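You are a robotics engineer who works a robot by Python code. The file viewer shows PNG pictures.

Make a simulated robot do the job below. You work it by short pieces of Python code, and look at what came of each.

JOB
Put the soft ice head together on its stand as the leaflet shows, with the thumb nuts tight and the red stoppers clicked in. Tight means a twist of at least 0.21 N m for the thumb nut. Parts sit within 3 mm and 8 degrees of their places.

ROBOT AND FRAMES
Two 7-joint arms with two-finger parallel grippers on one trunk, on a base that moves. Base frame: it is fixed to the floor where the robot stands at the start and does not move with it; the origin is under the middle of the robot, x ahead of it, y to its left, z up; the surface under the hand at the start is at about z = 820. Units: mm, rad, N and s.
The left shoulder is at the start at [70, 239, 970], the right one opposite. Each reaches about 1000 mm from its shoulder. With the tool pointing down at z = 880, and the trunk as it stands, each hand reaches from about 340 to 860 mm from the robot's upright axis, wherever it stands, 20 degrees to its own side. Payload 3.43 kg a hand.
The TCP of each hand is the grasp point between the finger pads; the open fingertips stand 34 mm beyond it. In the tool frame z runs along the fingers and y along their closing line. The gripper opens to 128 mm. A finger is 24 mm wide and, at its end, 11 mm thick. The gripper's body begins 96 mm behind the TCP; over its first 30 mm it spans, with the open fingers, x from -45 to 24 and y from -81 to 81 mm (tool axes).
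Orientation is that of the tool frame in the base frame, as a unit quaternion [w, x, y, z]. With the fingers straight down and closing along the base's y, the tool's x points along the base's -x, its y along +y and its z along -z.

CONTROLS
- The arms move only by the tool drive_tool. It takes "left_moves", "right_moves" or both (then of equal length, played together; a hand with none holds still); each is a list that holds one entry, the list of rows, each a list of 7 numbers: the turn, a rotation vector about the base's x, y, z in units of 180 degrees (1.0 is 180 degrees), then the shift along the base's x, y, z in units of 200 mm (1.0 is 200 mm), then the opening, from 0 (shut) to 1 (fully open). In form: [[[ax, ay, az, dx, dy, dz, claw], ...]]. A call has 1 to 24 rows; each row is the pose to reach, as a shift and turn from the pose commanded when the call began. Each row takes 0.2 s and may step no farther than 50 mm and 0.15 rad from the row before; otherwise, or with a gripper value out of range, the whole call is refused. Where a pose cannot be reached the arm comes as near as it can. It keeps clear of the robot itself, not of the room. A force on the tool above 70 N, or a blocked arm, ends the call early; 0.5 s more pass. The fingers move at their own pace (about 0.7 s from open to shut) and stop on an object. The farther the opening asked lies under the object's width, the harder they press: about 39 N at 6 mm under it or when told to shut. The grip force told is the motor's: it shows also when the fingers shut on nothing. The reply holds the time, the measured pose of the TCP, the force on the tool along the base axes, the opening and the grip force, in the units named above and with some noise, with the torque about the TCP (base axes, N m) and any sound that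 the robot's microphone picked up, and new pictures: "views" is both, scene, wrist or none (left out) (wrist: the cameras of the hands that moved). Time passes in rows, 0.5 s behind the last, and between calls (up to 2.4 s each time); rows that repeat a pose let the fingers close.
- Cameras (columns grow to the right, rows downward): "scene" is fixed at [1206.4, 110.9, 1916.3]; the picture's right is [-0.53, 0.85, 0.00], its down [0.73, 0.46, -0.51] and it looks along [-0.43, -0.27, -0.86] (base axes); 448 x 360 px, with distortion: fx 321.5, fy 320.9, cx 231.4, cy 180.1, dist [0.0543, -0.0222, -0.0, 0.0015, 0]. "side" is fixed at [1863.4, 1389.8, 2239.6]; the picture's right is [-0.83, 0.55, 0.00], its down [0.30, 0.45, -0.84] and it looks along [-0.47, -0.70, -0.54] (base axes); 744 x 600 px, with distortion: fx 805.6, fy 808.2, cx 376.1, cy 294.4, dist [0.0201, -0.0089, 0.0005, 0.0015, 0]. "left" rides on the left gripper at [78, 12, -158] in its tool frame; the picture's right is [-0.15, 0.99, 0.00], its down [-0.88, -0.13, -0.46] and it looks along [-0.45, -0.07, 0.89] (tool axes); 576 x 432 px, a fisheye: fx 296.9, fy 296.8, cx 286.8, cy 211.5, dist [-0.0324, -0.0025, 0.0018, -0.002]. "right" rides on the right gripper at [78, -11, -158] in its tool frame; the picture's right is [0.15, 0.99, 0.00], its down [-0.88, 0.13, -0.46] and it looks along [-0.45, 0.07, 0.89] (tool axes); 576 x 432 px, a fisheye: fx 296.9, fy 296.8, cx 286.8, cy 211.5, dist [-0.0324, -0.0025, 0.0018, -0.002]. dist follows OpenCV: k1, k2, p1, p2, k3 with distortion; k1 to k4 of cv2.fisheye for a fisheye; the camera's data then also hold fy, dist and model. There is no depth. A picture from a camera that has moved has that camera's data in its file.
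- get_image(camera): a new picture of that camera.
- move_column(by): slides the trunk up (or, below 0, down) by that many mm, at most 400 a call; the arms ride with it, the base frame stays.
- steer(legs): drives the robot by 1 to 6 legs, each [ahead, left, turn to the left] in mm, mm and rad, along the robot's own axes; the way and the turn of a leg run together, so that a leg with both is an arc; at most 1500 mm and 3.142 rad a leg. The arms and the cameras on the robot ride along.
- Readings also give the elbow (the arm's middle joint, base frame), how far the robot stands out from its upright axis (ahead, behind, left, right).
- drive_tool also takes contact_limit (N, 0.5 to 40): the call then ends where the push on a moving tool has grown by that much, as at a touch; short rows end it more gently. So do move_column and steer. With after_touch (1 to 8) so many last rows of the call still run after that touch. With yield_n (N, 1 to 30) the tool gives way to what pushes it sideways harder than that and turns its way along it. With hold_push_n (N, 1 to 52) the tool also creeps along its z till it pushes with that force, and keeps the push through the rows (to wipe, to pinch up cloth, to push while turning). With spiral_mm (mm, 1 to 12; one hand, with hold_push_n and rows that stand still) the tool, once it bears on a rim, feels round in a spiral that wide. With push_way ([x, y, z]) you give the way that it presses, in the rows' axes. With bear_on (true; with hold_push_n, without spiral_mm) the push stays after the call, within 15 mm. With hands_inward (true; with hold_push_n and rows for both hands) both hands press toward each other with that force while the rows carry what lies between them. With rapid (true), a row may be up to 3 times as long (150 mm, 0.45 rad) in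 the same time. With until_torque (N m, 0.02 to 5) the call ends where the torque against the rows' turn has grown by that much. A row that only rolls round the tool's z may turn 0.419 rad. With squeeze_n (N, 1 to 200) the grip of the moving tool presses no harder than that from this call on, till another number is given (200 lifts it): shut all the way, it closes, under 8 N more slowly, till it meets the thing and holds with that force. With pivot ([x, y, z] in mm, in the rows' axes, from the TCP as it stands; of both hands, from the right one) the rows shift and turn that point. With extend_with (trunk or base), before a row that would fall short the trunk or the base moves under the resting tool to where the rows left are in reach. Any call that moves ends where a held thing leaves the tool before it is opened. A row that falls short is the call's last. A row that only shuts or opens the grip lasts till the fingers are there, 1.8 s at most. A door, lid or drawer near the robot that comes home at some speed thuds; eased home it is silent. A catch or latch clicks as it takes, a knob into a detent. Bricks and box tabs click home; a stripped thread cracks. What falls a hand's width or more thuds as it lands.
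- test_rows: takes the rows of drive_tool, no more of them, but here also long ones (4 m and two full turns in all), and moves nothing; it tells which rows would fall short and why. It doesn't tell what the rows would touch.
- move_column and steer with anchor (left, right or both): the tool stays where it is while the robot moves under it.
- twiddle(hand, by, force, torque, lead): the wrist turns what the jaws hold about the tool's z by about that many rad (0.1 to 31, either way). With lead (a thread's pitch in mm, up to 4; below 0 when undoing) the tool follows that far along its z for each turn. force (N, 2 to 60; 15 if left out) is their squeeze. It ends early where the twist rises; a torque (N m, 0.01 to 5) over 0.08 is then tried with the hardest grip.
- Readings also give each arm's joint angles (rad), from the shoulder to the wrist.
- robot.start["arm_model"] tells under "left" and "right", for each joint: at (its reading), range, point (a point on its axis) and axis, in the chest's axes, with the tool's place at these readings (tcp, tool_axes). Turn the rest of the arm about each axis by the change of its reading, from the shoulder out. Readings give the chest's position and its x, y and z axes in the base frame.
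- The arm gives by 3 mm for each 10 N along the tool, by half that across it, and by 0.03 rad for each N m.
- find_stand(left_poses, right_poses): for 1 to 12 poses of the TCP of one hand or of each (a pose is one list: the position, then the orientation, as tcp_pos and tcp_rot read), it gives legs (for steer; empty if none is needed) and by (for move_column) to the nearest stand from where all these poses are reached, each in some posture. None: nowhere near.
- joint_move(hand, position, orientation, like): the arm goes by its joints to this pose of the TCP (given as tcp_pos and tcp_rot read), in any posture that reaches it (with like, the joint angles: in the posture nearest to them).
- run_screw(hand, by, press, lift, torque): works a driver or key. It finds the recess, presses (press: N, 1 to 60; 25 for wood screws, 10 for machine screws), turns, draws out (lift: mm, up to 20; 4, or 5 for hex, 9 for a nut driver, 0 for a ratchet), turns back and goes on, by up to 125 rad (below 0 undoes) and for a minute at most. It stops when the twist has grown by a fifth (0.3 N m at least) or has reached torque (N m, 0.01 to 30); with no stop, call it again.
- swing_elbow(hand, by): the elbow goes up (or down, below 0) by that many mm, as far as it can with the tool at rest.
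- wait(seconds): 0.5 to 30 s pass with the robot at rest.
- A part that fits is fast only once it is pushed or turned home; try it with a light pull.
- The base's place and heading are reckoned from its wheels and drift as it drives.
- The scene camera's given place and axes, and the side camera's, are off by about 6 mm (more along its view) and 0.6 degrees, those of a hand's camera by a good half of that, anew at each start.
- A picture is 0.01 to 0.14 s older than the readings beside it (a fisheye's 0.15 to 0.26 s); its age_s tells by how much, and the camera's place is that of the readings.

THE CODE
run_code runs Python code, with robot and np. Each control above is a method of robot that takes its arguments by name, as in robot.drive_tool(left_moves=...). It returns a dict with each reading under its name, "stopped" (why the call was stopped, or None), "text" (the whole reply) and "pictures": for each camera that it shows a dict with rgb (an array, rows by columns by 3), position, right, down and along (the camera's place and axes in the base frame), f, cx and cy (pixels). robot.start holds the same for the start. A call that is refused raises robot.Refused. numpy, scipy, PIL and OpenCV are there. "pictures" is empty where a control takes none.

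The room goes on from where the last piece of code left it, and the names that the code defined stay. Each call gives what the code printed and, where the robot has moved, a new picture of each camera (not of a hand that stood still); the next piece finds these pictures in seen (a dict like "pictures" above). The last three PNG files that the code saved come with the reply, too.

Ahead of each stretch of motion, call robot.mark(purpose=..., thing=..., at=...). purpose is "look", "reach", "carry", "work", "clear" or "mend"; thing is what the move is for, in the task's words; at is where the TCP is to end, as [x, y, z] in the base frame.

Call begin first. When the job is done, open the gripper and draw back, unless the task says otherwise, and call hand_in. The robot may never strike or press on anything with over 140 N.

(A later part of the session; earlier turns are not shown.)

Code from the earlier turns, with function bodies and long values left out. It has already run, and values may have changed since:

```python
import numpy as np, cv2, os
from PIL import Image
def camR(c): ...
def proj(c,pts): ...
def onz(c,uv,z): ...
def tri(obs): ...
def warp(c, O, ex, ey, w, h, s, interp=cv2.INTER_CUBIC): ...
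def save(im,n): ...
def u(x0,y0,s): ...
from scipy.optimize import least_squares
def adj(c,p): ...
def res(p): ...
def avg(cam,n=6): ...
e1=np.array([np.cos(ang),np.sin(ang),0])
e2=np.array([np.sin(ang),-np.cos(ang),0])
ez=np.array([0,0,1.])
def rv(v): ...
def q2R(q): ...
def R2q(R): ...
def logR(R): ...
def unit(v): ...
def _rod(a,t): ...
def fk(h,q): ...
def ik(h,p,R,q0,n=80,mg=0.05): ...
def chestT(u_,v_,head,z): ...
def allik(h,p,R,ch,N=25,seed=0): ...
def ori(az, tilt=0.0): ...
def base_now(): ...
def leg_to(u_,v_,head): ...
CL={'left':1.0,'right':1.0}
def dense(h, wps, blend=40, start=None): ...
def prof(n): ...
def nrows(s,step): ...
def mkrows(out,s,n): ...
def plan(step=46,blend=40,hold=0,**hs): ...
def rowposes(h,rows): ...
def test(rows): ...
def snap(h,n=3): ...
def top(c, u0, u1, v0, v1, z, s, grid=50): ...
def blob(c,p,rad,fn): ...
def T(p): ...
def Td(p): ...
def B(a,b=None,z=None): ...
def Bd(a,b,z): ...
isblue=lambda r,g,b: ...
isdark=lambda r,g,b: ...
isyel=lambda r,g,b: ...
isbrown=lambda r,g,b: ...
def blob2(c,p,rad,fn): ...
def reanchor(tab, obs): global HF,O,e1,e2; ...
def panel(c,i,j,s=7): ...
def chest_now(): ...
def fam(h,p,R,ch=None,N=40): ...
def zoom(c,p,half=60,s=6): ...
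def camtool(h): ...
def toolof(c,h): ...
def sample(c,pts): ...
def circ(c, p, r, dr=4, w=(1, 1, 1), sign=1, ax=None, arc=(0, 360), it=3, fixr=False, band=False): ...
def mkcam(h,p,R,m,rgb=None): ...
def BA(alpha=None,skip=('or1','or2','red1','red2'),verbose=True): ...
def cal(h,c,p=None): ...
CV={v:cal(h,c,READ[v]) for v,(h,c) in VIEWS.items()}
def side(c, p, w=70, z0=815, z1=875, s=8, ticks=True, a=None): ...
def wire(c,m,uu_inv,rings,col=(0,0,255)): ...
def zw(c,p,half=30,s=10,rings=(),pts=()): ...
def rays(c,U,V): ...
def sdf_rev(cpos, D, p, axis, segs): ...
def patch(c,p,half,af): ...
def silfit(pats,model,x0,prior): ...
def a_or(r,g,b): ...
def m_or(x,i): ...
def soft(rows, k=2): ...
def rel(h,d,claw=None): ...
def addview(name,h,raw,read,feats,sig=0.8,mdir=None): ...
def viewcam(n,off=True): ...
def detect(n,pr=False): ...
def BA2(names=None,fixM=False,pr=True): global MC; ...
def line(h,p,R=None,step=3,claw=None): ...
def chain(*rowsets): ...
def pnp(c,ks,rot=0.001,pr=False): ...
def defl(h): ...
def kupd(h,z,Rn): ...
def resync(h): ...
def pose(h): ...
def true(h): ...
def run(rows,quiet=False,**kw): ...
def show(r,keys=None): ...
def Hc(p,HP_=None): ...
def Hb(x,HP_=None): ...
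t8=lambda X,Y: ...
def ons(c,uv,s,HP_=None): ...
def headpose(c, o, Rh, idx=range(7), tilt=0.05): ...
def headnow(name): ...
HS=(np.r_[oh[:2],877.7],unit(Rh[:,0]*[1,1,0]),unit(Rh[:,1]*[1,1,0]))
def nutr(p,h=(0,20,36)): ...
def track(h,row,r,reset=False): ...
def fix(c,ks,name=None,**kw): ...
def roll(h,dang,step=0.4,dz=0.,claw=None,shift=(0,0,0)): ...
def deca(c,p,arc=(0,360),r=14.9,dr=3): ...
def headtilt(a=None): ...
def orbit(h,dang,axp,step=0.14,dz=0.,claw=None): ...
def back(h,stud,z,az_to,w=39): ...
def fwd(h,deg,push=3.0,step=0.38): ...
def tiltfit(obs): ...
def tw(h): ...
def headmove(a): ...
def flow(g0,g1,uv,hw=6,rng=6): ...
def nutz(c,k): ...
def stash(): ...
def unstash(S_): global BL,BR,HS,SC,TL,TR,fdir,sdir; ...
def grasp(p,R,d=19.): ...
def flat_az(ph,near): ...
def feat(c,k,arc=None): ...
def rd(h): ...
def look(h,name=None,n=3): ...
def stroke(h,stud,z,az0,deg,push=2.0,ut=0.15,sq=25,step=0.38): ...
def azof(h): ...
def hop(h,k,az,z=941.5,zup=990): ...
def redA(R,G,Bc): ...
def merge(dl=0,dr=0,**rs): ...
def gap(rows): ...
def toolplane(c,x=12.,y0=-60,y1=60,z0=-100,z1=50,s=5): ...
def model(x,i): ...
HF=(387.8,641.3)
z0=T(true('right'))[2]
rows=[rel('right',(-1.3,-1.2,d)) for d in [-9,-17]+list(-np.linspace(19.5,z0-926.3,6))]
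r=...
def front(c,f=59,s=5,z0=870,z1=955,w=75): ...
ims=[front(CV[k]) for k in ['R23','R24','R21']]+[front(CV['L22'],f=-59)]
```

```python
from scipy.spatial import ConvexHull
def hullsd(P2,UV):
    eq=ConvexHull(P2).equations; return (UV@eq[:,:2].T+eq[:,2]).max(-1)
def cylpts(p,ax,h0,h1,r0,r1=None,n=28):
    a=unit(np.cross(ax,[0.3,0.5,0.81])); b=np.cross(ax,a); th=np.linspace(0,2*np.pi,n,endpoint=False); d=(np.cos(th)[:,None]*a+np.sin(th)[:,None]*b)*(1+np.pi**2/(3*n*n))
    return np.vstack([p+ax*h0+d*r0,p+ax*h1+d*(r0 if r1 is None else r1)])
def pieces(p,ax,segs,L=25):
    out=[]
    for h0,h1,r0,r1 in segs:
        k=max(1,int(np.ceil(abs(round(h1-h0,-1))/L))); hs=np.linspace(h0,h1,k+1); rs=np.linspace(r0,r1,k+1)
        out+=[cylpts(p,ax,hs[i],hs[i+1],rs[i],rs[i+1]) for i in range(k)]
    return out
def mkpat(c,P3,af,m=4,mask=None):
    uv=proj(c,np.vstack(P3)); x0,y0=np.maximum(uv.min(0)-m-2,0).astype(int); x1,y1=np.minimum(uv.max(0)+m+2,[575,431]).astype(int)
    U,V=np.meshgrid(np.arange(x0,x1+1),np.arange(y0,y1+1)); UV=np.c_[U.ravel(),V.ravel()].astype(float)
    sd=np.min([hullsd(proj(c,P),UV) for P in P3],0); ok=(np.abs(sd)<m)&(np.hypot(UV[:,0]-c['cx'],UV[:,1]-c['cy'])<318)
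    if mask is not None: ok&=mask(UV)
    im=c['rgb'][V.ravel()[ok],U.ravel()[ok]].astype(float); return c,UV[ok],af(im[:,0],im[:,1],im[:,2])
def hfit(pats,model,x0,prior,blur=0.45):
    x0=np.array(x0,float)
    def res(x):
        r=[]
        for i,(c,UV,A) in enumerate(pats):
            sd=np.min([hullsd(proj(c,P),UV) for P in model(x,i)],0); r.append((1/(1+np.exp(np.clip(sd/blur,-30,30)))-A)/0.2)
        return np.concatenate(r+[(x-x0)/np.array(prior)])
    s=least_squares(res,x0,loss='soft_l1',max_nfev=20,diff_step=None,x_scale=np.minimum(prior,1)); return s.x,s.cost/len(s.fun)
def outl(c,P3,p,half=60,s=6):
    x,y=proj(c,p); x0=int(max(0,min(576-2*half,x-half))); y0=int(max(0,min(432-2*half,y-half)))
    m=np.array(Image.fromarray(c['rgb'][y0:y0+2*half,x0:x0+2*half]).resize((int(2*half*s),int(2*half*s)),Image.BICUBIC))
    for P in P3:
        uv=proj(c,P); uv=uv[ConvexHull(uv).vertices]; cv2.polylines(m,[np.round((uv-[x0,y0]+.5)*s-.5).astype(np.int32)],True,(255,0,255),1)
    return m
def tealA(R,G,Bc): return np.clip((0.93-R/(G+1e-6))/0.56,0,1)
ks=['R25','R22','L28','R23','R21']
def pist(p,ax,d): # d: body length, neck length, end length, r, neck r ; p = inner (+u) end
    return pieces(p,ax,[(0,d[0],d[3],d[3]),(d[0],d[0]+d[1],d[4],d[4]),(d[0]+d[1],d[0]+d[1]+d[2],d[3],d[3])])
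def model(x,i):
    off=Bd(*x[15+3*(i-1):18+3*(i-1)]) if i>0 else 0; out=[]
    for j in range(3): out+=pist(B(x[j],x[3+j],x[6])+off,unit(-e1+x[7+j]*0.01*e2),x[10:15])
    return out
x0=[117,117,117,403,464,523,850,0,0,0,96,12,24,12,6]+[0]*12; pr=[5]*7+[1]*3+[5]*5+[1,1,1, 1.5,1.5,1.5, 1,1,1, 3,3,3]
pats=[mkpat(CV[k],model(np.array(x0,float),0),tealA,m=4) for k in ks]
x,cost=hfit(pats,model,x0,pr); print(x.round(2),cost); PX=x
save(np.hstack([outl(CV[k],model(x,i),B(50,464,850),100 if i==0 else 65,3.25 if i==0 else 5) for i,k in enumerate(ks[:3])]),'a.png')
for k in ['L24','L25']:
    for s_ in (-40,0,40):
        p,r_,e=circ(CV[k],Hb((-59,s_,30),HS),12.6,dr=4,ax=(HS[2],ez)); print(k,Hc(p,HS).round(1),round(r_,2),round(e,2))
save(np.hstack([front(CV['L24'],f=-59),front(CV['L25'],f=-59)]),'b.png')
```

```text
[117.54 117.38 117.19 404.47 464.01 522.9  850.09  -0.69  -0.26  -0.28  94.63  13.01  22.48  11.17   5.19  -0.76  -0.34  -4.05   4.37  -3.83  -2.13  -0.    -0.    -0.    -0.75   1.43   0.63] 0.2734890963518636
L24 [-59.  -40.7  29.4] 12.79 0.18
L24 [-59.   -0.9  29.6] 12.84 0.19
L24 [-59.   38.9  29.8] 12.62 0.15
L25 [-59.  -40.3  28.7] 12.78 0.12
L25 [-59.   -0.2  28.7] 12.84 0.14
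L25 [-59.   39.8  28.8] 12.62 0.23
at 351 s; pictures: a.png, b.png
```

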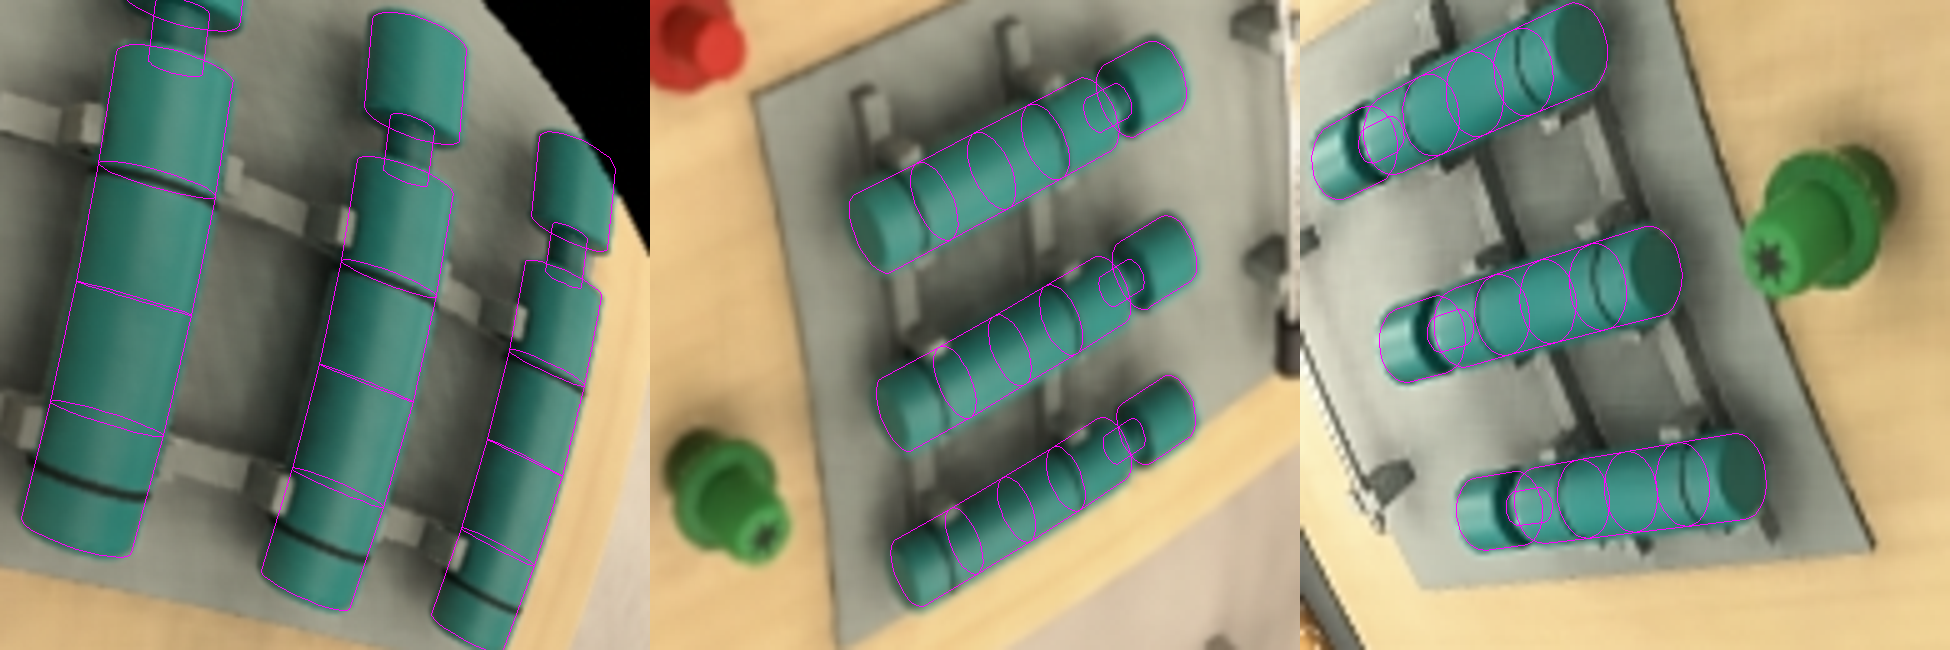

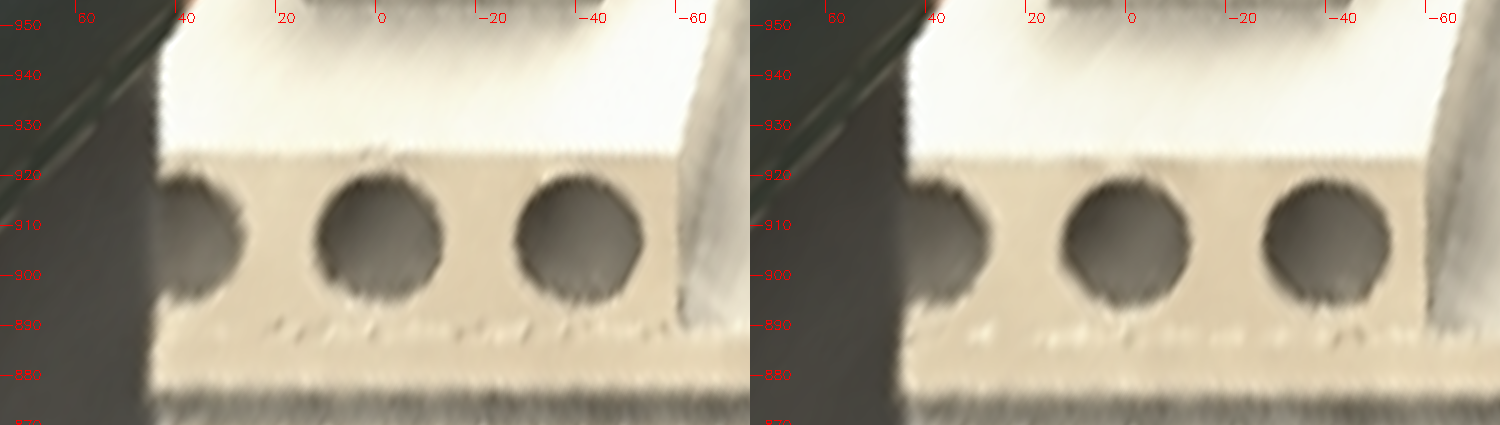

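```python
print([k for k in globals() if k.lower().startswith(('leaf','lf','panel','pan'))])
import glob; print(glob.glob('*.png'))
save(np.vstack([np.hstack([CV[k]['rgb'] for k in ['LL','LB','L1']]),np.hstack([CV[k]['rgb'] for k in ['L20','L21','L23']])]),'a.png')
```

```text
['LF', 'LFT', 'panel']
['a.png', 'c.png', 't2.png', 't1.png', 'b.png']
at 351 s; pictures: a.png
```

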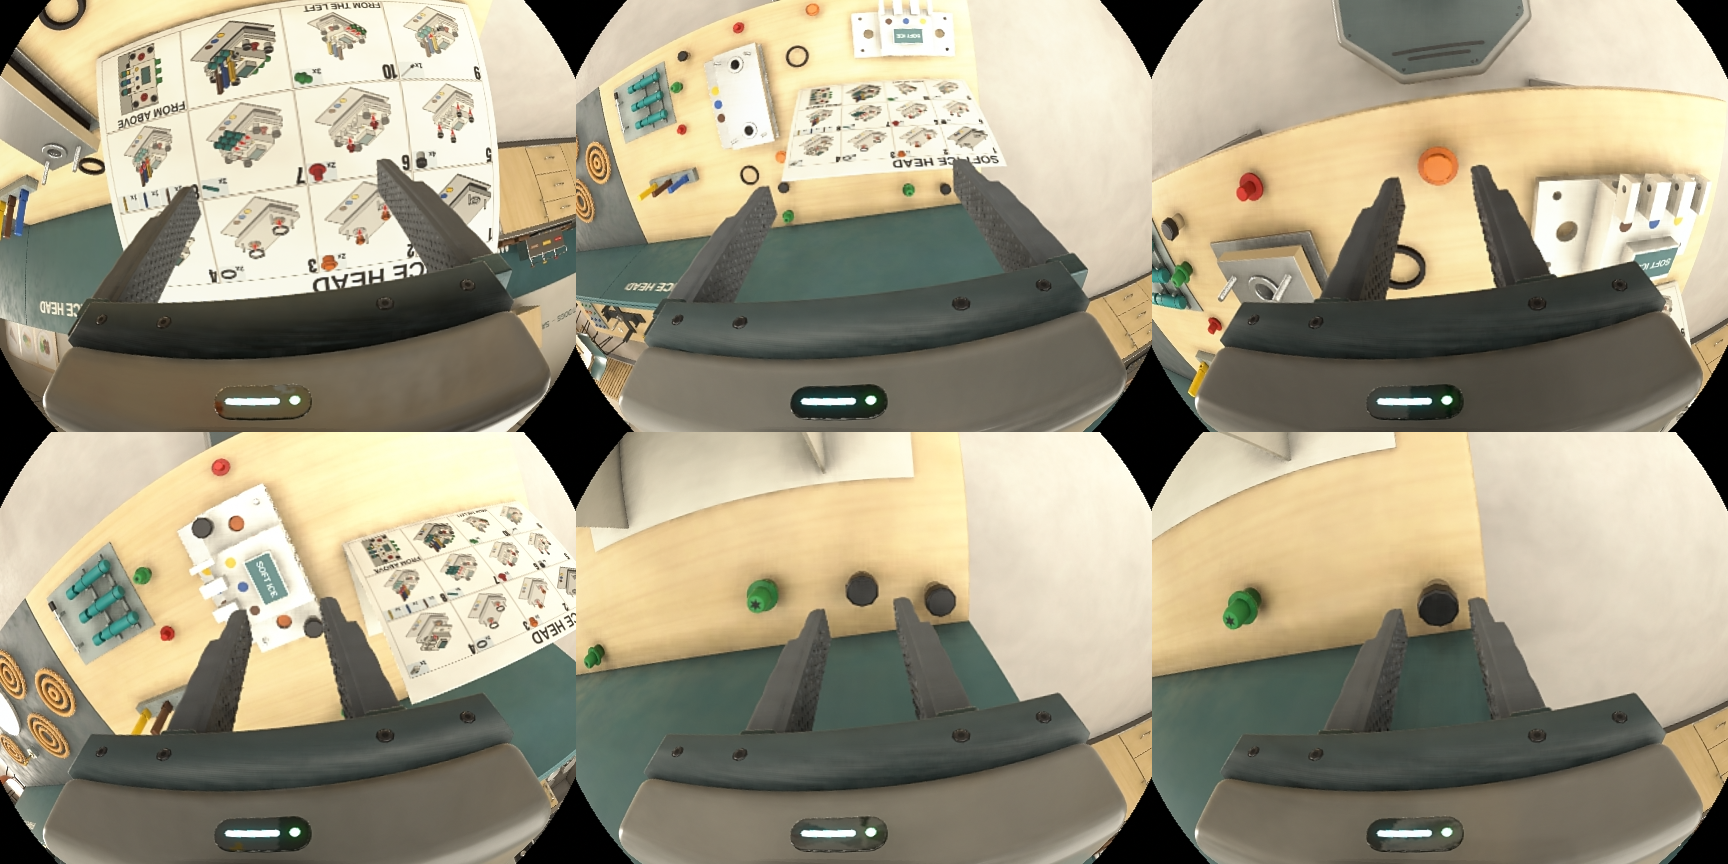

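```python
im=CV['LL']['rgb']
def cr(x0,y0,x1,y1,s=6): return np.array(Image.fromarray(im[y0:y1,x0:x1]).rotate(180).resize(((x1-x0)*s,(y1-y0)*s),Image.BICUBIC))
save(np.vstack([np.hstack([cr(195,90,305,200),cr(105,110,215,220),cr(100,25,210,135)]),np.hstack([cr(180,5,290,115),cr(290,0,400,110),cr(390,0,500,110)])]),'a.png')
```

```text
at 351 s; pictures: a.png
```

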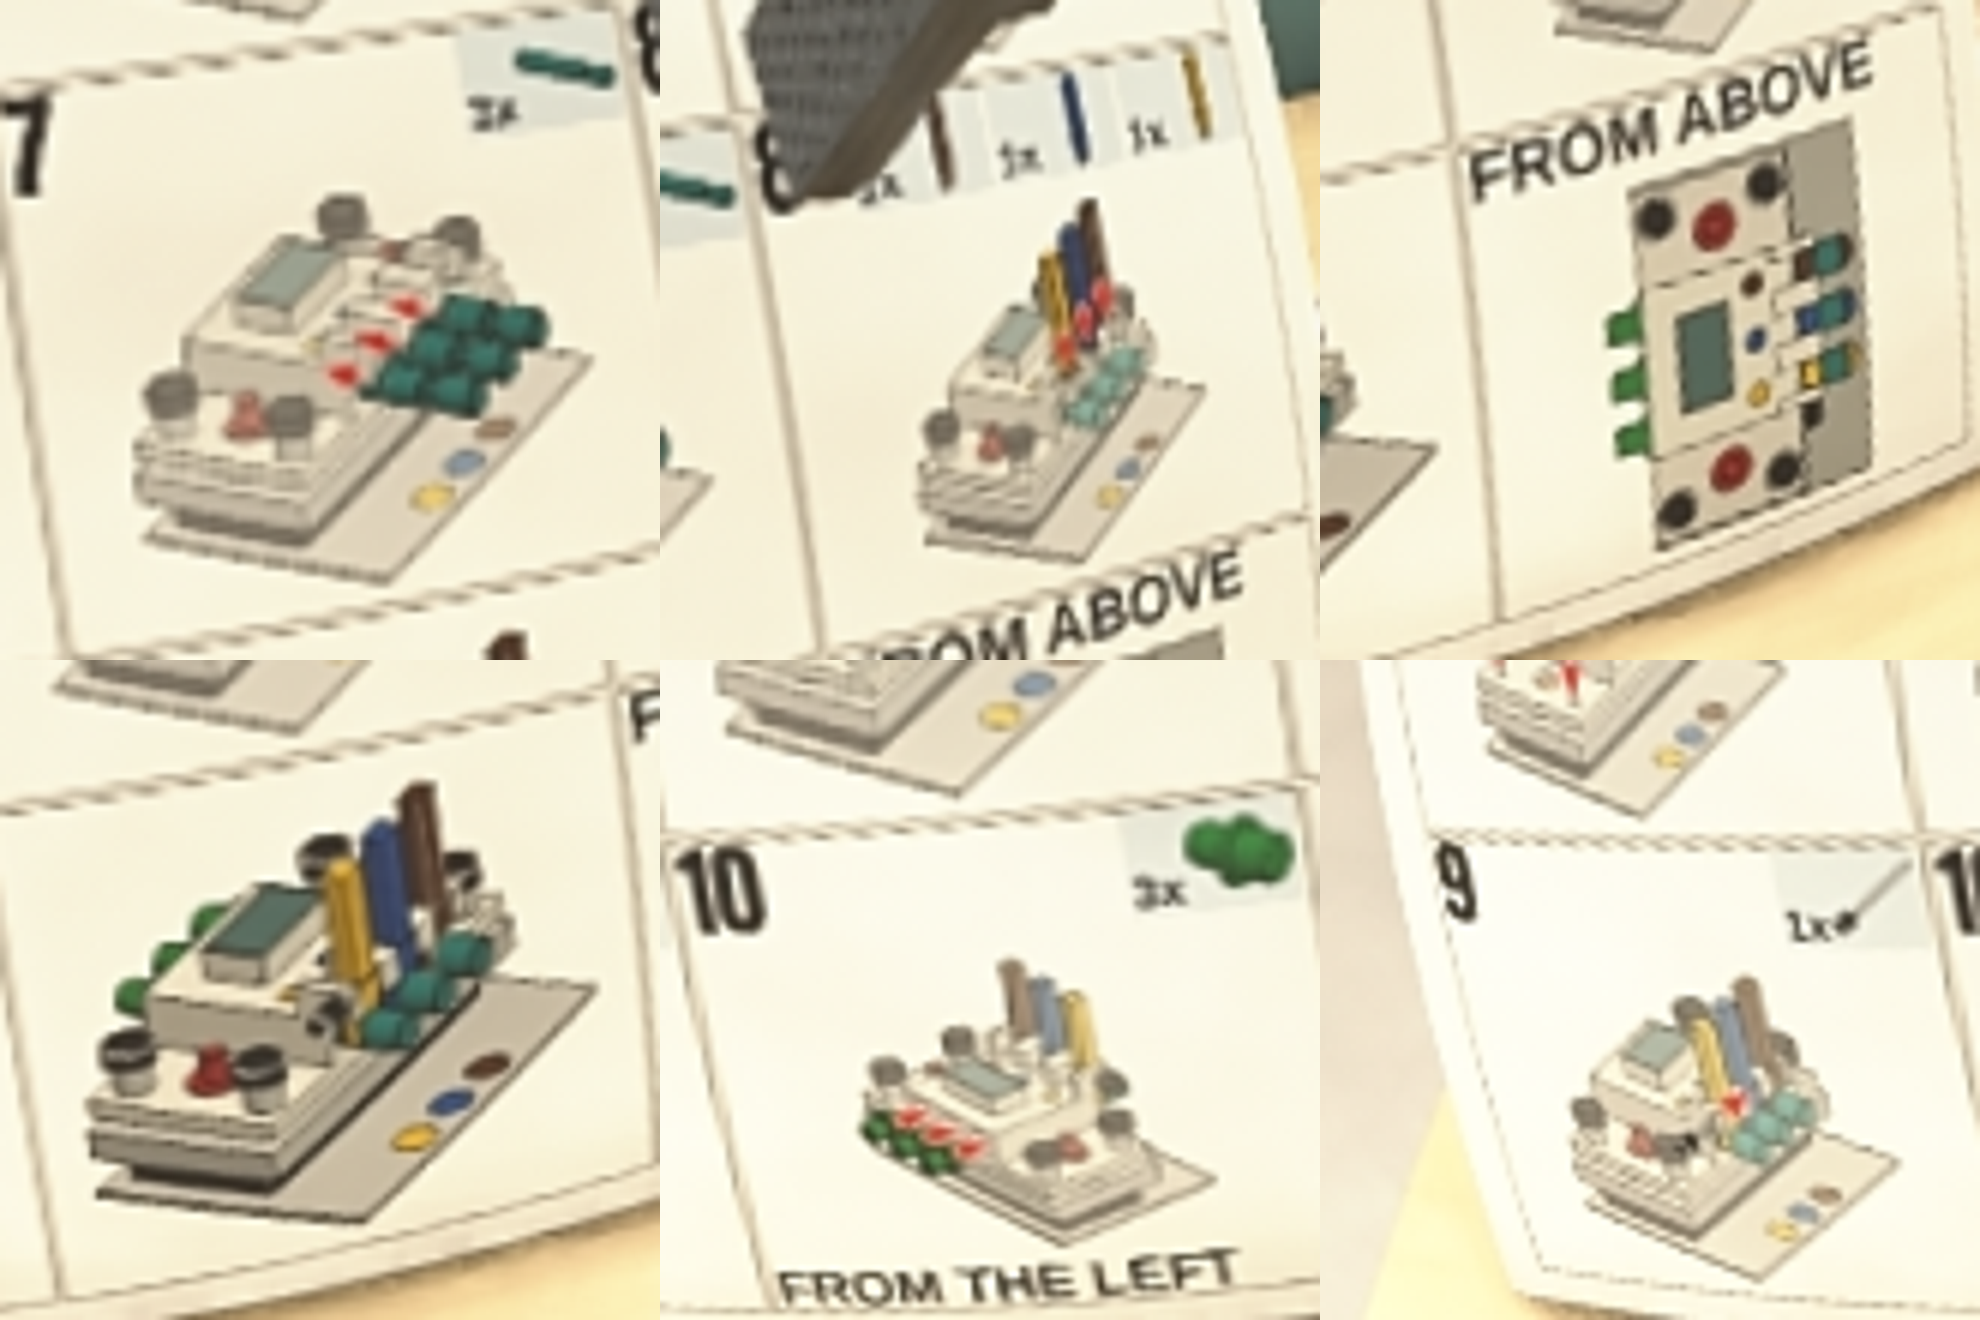

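```python
RP=ori(0,45)
PV=[522.9+0.3,464.0+0.3,404.5+0.6]
GP=[grasp(B(-2.5,v,850.1),RP,19) for v in PV]
print([T(g).round(1) for g in GP])
CLs=dict(CL); CL['right']=20/128; CL['left']=20/128
p=T(pose('right')[0]); q=T(pose('left')[0])
rr_=soft(plan(step=46,blend=30,right=[(B(p[0],p[1],1000),None,20),(B(290,620,1010),ori(0,8),30),(GP[0]-RP[:,2]*45+Bd(10,0,12),RP,38),(GP[0],RP,38)]),3)['right']
rl_=soft(plan(step=36,blend=30,left=[(B(q[0],q[1],985),None,20),(B(560,470,1010),None,40)]),2)['left']
CL.update(CLs)
o=[[0.]*6+[20/128]]
rows=merge(left=o+rl_,right=o+rr_); print(len(rl_),len(rr_),gap(rows)); test(rows)
for g in GP+[grasp(B(300,v,908),RP,19) for v in (513,593)]:
    print(T(g).round()); fam('right',g,RP,N=20)
```

```text
[array([-15.9, 523.2, 863.5]), array([-15.9, 464.3, 863.5]), array([-15.9, 405.1, 863.5])]
9 16 [175, 175, 174, 186, 224, 276, 336, 394, 439, 479, 518, 558, 597, 600, 597, 597, 596]
17 rows; every row is in reach
[-16. 523. 864.]
    0.58 [ 0.77  0.87 -1.29  0.73  2.19 -1.43 -2.3 ] [ -30.  291. 1223.]
    0.21 [1.03 0.27 1.99 0.73 1.86 1.8  0.12] [  94.  454. 1211.]
[-16. 464. 864.]
    0.2 [ 1.04  0.25  2.05  0.94  1.77  1.81 -0.09] [ 102.  461. 1213.]
    0.16 [ 0.3   0.68 -0.01  0.94  1.29 -1.85 -2.2 ] [  30.  218. 1123.]
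[-16. 405. 864.]
    0.47 [ 0.2   0.97 -0.47  1.09 -1.34  1.54  0.96] [ -29.  148. 1188.]
    0.15 [ 0.13  0.72  0.08  1.09  1.34 -1.86 -2.18] [  30.  158. 1119.]
[287. 513. 921.]
    0.27 [ 0.08  0.43 -0.17  1.81  1.25 -1.73 -1.43] [ 139.  178. 1045.]
    0.25 [ 1.35  0.84 -2.31  1.81 -0.65  0.42  1.29] [ -46.  365. 1343.]
[287. 593. 921.]
    0.77 [ 1.08  0.81 -1.8   1.59 -1.    0.73  1.57] [ -29.  354. 1276.]
    0.63 [ 1.15  0.8  -1.9   1.59  2.23 -0.69 -1.62] [ -29.  366. 1290.]
at 351 s; pictures: scene, side
```

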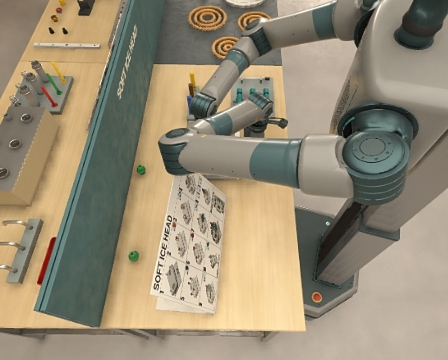

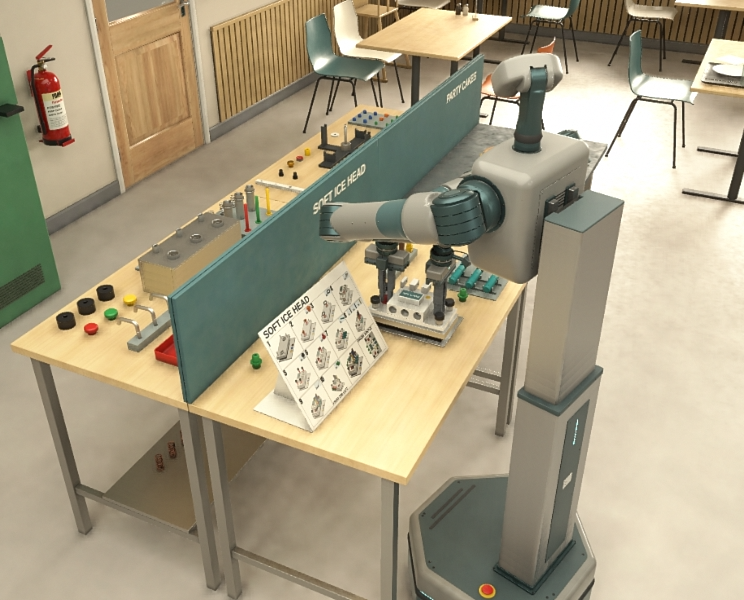

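```python
robot.mark(purpose='reach',thing='first piston',at=list(map(float,GP[0])))
rows['right']=rows['right']+[rows['right'][-1][:6]+[0.]]; rows['left']=rows['left']+[rows['left'][-1]]
r=run(rows,squeeze_n=200)
cR=look('right','R27',n=8); cL=look('left','L29',n=8)
save(np.hstack([cL['rgb'],cR['rgb']]),'a.png'); save(zw(cR,B(200,530,880),110,4.5),'b.png')
```

```text
t 356.1 stopped: None
left: T=[ 564.2  472.3 1010. ] F=[-0.1 -0.3 -1. ] M=[ 0.02  0.   -0.02] w=39.4 g=0.1 q=[1.354, 0.346, -2.07, 2.442, -2.155, 1.377, -0.672] el=[ 793.  708. 1328.]
right: T=[-12.9 522.2 861.1] F=[ 0.  -1.3  0.4] M=[ 0.05 -0.05  0.05] w=24.0 g=39.3 q=[0.698, 0.864, -1.11, 0.764, 2.066, -1.459, -2.258] el=[ -26.  277. 1214.]
  est {'left': [560.3, 470.6, 1009.8], 'right': [-15.6, 522.7, 862.6]}
at 356 s; pictures: scene, right, left, side, a.png, b.png
```

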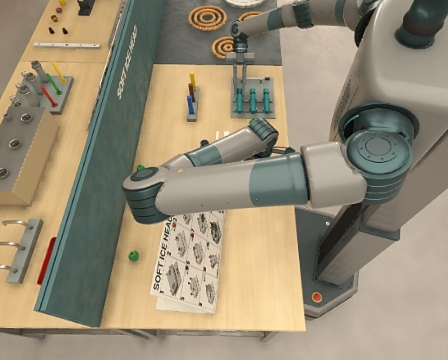

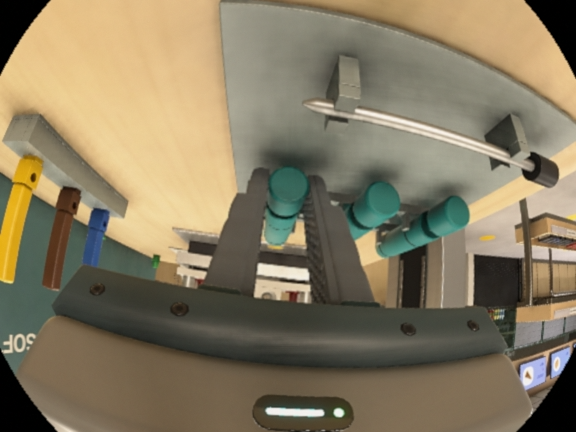

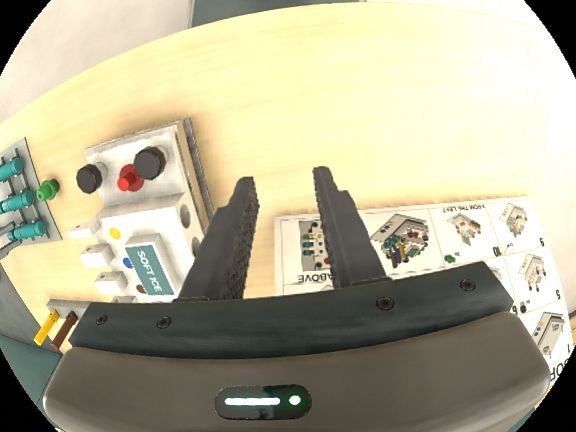

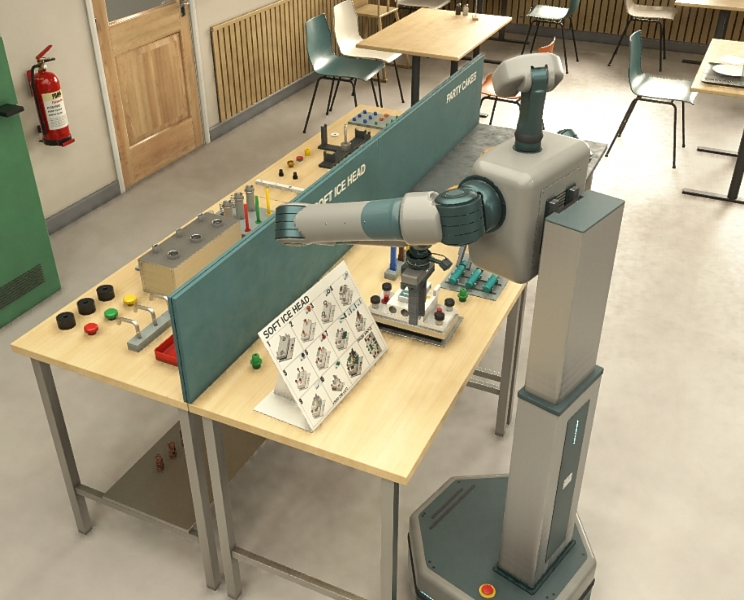

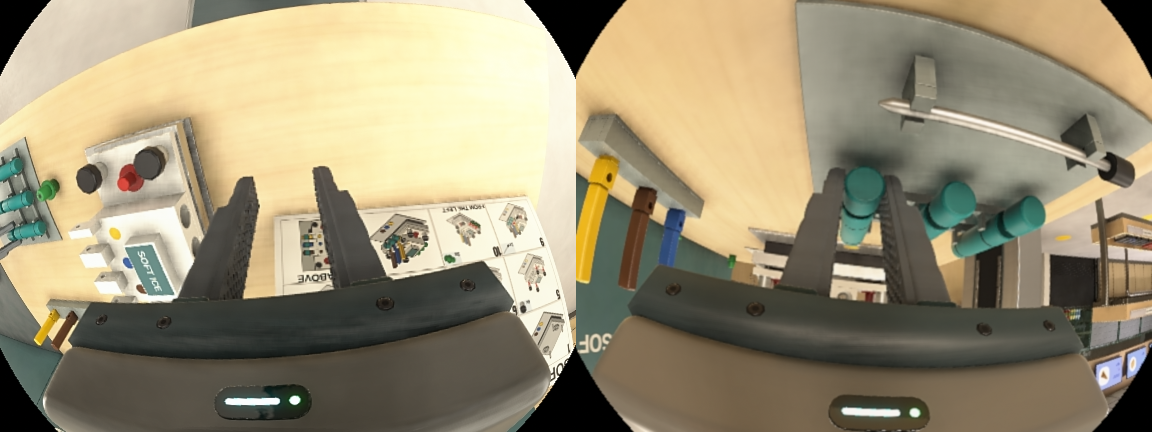

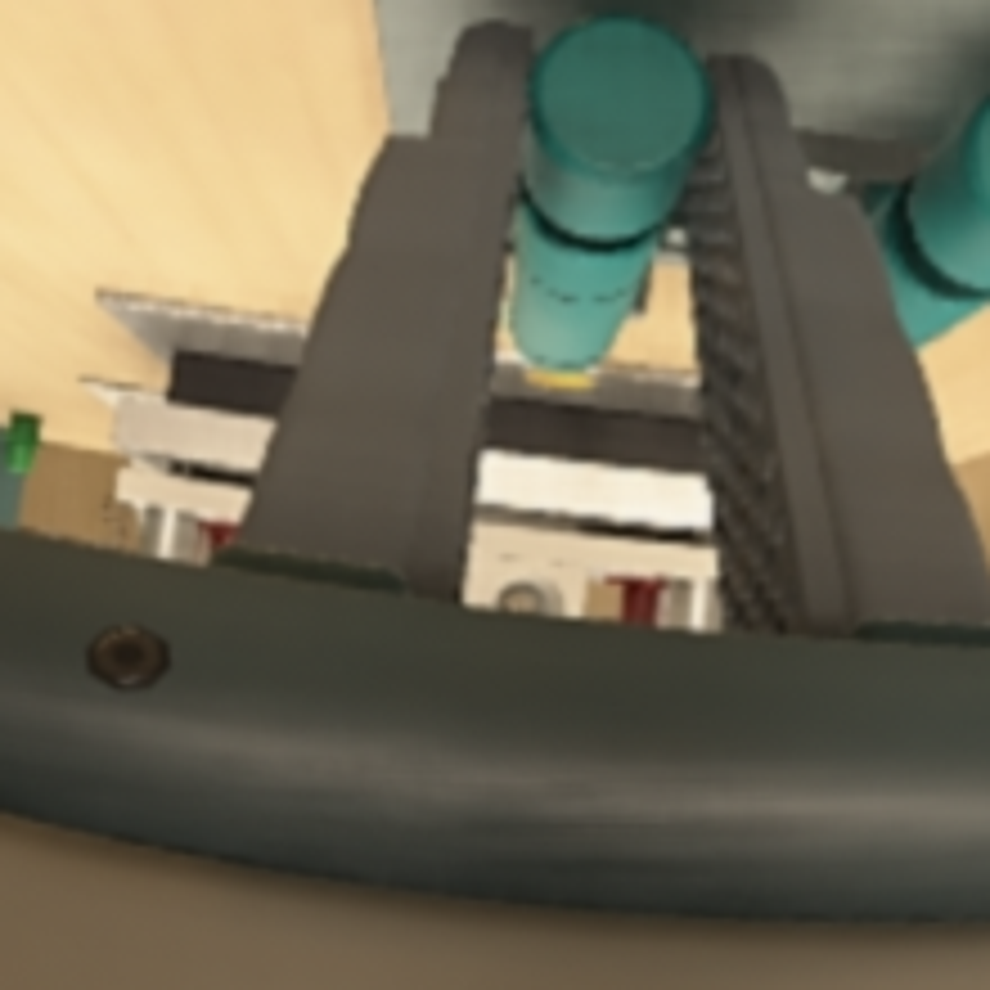

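```python
def hfit(pats,model,x0,prior,blur=0.45,dil=True):
    x0=np.r_[np.array(x0,float),0.]; prior=np.r_[prior,1. if dil else 1e-4]
    def res(x):
        r=[]
        for i,(c,UV,A) in enumerate(pats):
            sd=np.min([hullsd(proj(c,P),UV) for P in model(x,i)],0)-x[-1]; r.append((1/(1+np.exp(np.clip(sd/blur,-30,30)))-A)/0.2)
        return np.concatenate(r+[(x-x0)/np.array(prior)])
    s=least_squares(res,x0,loss='soft_l1',max_nfev=20,x_scale=np.minimum(prior,1)); return s.x,s.cost/len(s.fun)
ks=['R25','R22','L28','R23','R21','R27']
def model(x,i):
    off=Bd(*x[15+3*(i-1):18+3*(i-1)]) if i>0 else 0; out=[]
    for j in range(3): out+=pist(B(x[j],x[3+j],x[6])+off,unit(-e1+x[7+j]*0.01*e2),x[10:15])
    return out
x0=list(PX[:13])+[12,5.5]+list(PX[15:27])+[0,0,0]; pr=[5]*7+[1]*3+[5]*3+[0.001,2]+[.3,.3,.3, .5,.5,.5, .3,.3,.3, 1,1,1, .3,.3,.3]
x0[15:27]=[0]*12
masks={'R27':lambda UV:UV[:,0]>362}
pats=[mkpat(CV[k],model(np.r_[PX,0,0,0],i),tealA,m=3,mask=masks.get(k)) for i,k in enumerate(ks)]
x,cost=hfit(pats,model,x0,pr); print(x.round(2),cost); PX2=x
AX=(e2,ez)
def endface(c,p):
    return circ(c,p,12,dr=2.5,w=(1,-1,0),ax=AX,arc=(200,340),fixr=True)
def tiparc(c,p):
    return circ(c,p,12,dr=3,w=(1,-.6,0),ax=AX,arc=(35,175),fixr=True)
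ui=x[0]; L=x[10:13].sum()
a=endface(cR,B(ui-L,523,850)); b=tiparc(cR,B(ui,523,850)); print(T(a[0]),a[2],T(b[0]),b[2],T(cR['tool'][0]))
save(zw(cR,B(40,523,852),50,9,rings=[(a[0],12,AX),(b[0],12,AX)]),'a.png')
```

```text
[119.18 119.   118.77 397.84 459.57 520.36 844.55  -0.37  -0.2   -0.35  98.16  12.92  23.75  12.     5.76  -7.08  -3.13  -6.97  -4.69   2.73  -4.12   0.     0.    -0.    -0.24   1.1   -8.     5.47
  -0.09   0.03  -0.48] 0.3667802574331581
[-15.65 522.1  845.61] 0.05110486229843492 [119.18 520.98 845.1 ] 0.0871597809068092 [-15.46 521.94 861.91]
at 356 s; pictures: a.png
```

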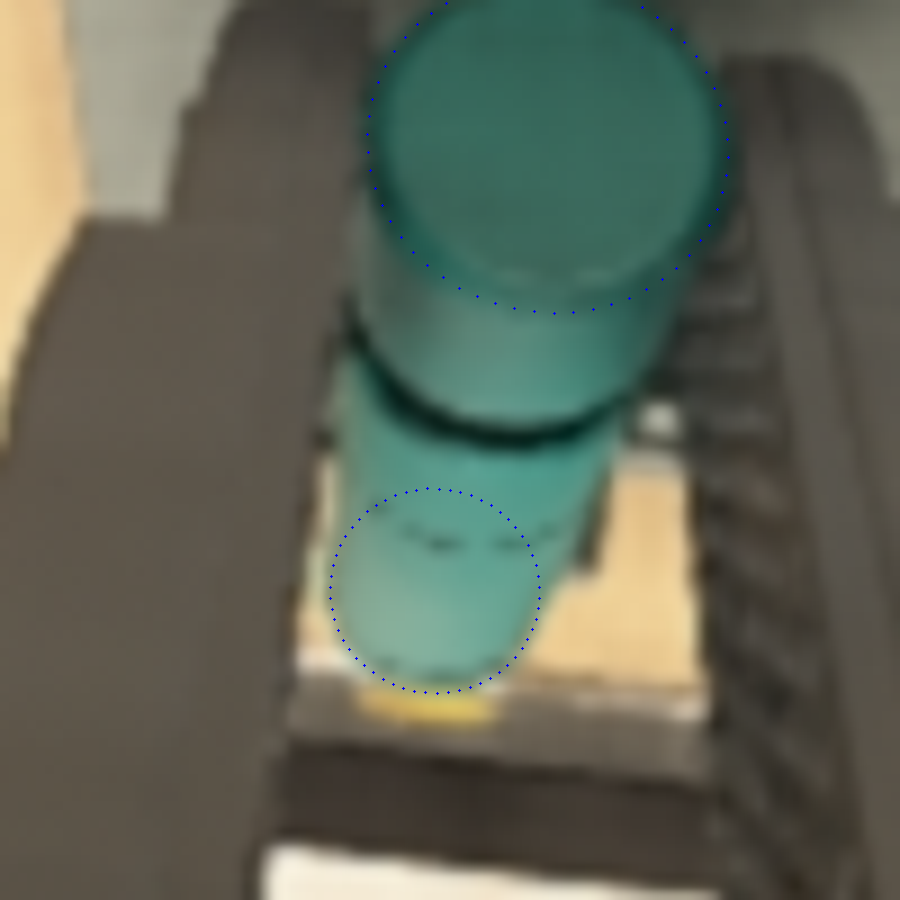

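```python
def bore(s,f=59): return Hb((f,s,30.5),HS)
UA=-HS[1]; RI=ori(np.degrees(np.arctan2(UA@e2,UA@e1)),45)
TIPo=RP.T@Bd(134.6,-0.2,-16.8)   # tip in tool axes
def pist_tcp(s,f): return bore(s,f)-RI@TIPo
p=pose('right')[0]; g=pist_tcp(40,71); print(T(g),T(bore(40)))
rows=soft(plan(step=42,blend=25,hold=0,right=[(p+ez*45,None),(g-UA*70,RI),(g,RI)]),3); rows['right']+=[rows['right'][-1]]
robot.mark(purpose='carry',thing='first piston',at=list(map(float,pist_tcp(40,-35))))
r=run(rows)
cR=look('right','R28',n=8)
save(zw(cR,bore(40),45,11,rings=[(bore(40),12.7,AX),(cR['tool'][0]+cR['tool'][1]@TIPo,12,AX)]),'a.png')
```

```text
[182.55 591.94 925.  ] [329.15 592.52 908.2 ]
t 358.5 stopped: None
right: T=[184.5 592.4 925.1] F=[ 0.9  0.3 -0.7] M=[ 0.   -0.04  0.02] w=24.0 g=39.0 q=[0.728, 0.878, -1.164, 1.435, 1.93, -1.154, -1.637] el=[ -30.  277. 1219.]
  est {'right': [182.4, 592.1, 925.2]}
at 359 s; pictures: scene, right, side, a.png
```

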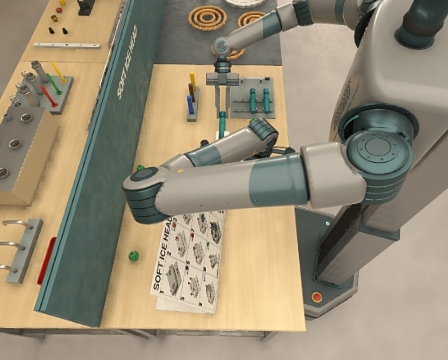

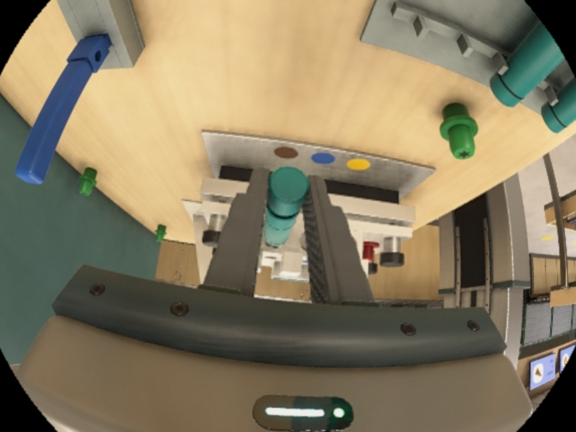

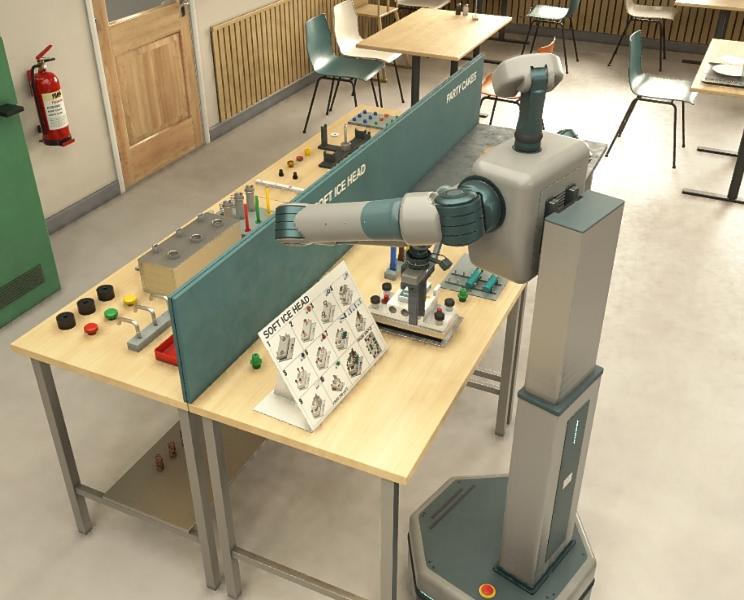

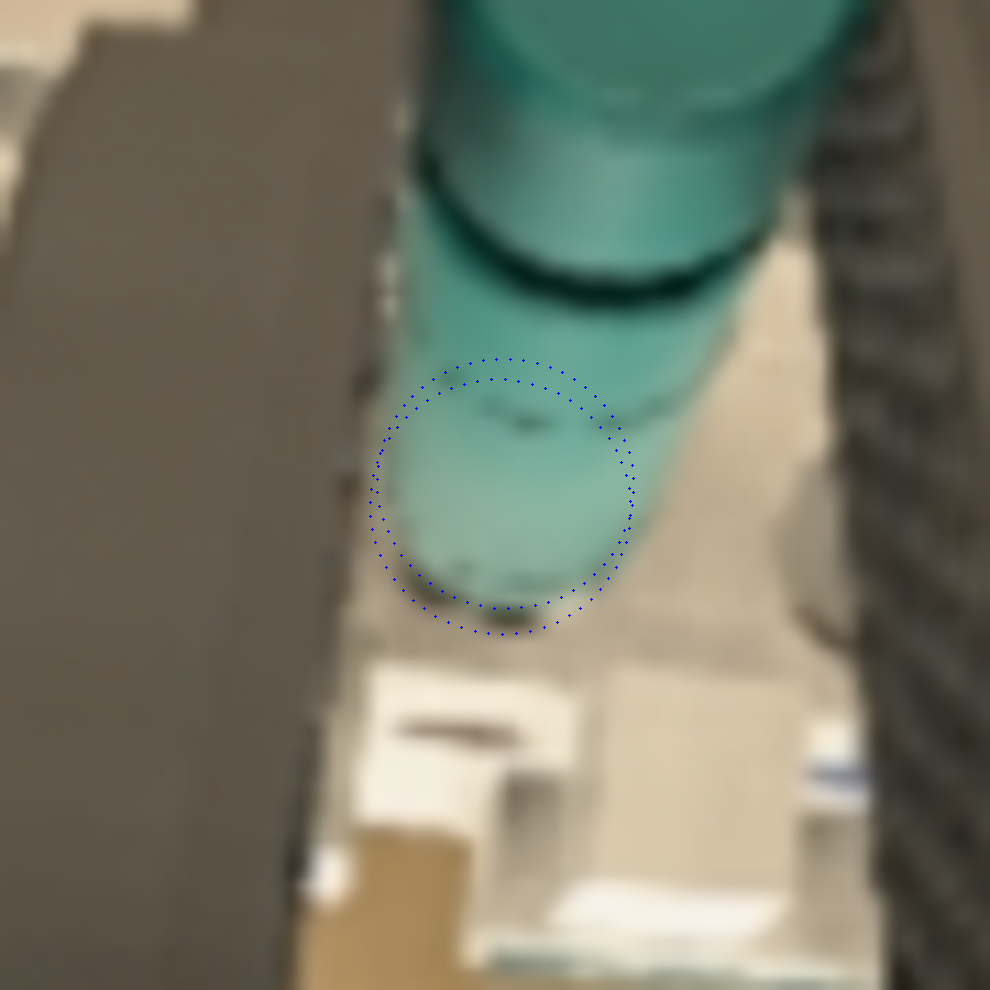

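```python
def tipmeas(c,pr=True):
    pt=c['tool'][0]+c['tool'][1]@TIPo
    p,r_,e=circ(c,pt,12,dr=3,w=(1,-1,0),ax=AX,arc=(30,178),fixr=True)
    po=c['tool'][0]+c['tool'][1]@RP.T@Bd(-0.2,0,-16.3); q,r_,e2_=circ(c,po,12,dr=2.5,w=(1,-1,0),ax=AX,arc=(215,325),fixr=True)
    if pr: print('tip',Hc(p,HS).round(2),round(e,2),'end',Hc(q,HS).round(2),round(e2_,2),'tip in tool',Td(RP@c['tool'][1].T@(p-c['tool'][0])).round(2))
    return p,q
tipmeas(cR)
c2=pnp(cR,['yellow','blue','brown'],pr=True,rot=0.003); tipmeas(c2)
def fr2(c,s0,f=59,s=14):
    m=warp(c,Hb((f,s0+30,0),HS)*[1,1,0]+ez*945,-HS[2],-ez,65,55,s).copy()
    for s_ in (s0-40,s0,s0+40):
        cv2.circle(m,(int((s0+30-s_)*s),int((945-908.2)*s)),int(12.7*s),(255,0,255),1)
    cv2.line(m,(0,int((945-925.7)*s)),(65*s,int((945-925.7)*s)),(255,0,0),1)
    for a in (-50.5,-29.5,-10.5,10.5,29.5,50.5): cv2.line(m,(int((s0+30-a)*s),0),(int((s0+30-a)*s),int(20*s)),(255,0,0),1)
    return m
save(np.hstack([fr2(cR,40),fr2(c2,40)]),'a.png')
```

```text
tip [71.58 39.27 31.24] 0.15 end [206.37  40.83  31.71] 0.05 tip in tool [134.6   -1.18 -16.69]
   yellow [292.95 513.21 825.75] 11.0 0.34
   blue [293.18 552.66 825.63] 12.5 0.12
   brown [293.33 592.38 825.45] 12.6 0.18
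pnp shift [-1.27  0.91  0.94] rot [ 0.07 -0.   -0.03] res 0.1 tool [180.72 593.3  926.74]
tip [72.85 40.24 32.18] 0.15 end [207.64  41.74  32.64] 0.05 tip in tool [134.6   -1.18 -16.69]
at 359 s; pictures: a.png
```

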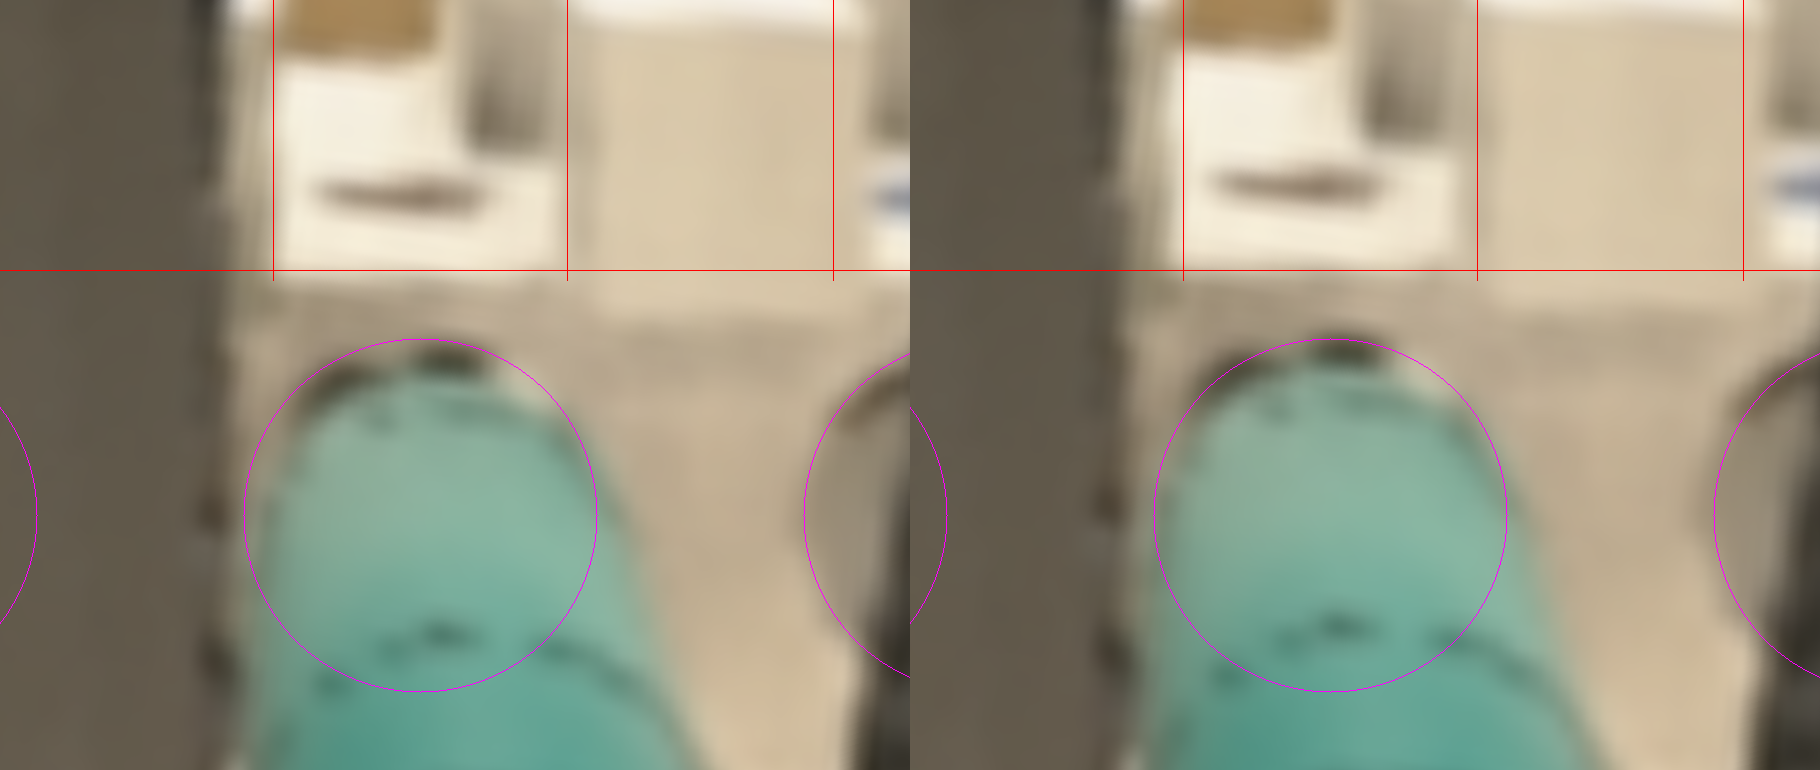

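```python
def slide(h,corr,rotv,dirv,ds):
    c=CL[h]; return [[*map(float,np.array(rotv)/np.pi),*map(float,(Bd(*corr)+dirv*d)/200),float(c)] for d in ds]
robot.mark(purpose='carry',thing='first piston',at=list(map(float,pist_tcp(40,-35))))
ds=[3,6,9,12,15,19,24]+list(np.arange(32,97,8.))
r=run({'right':slide('right',(0,-0.2,-1.1),-ez*0.0074,UA,ds)},contact_limit=8)
cR=look('right','R29',n=6)
print(Hc(cR['tool'][0]+cR['tool'][1]@TIPo,HS))
```

```text
t 363.2 stopped: None
right: T=[280.3 591.3 924.8] F=[-1.3  0.1 -3.1] M=[-0.   -0.17  0.  ] w=24.0 g=39.1 q=[0.726, 0.813, -1.229, 1.611, 1.799, -1.014, -1.398] el=[ -15.  295. 1202.]
  est {'right': [278.1, 592.2, 924.2]}
[-24.43  40.55  30.39]
at 363 s; pictures: scene, right, side
```

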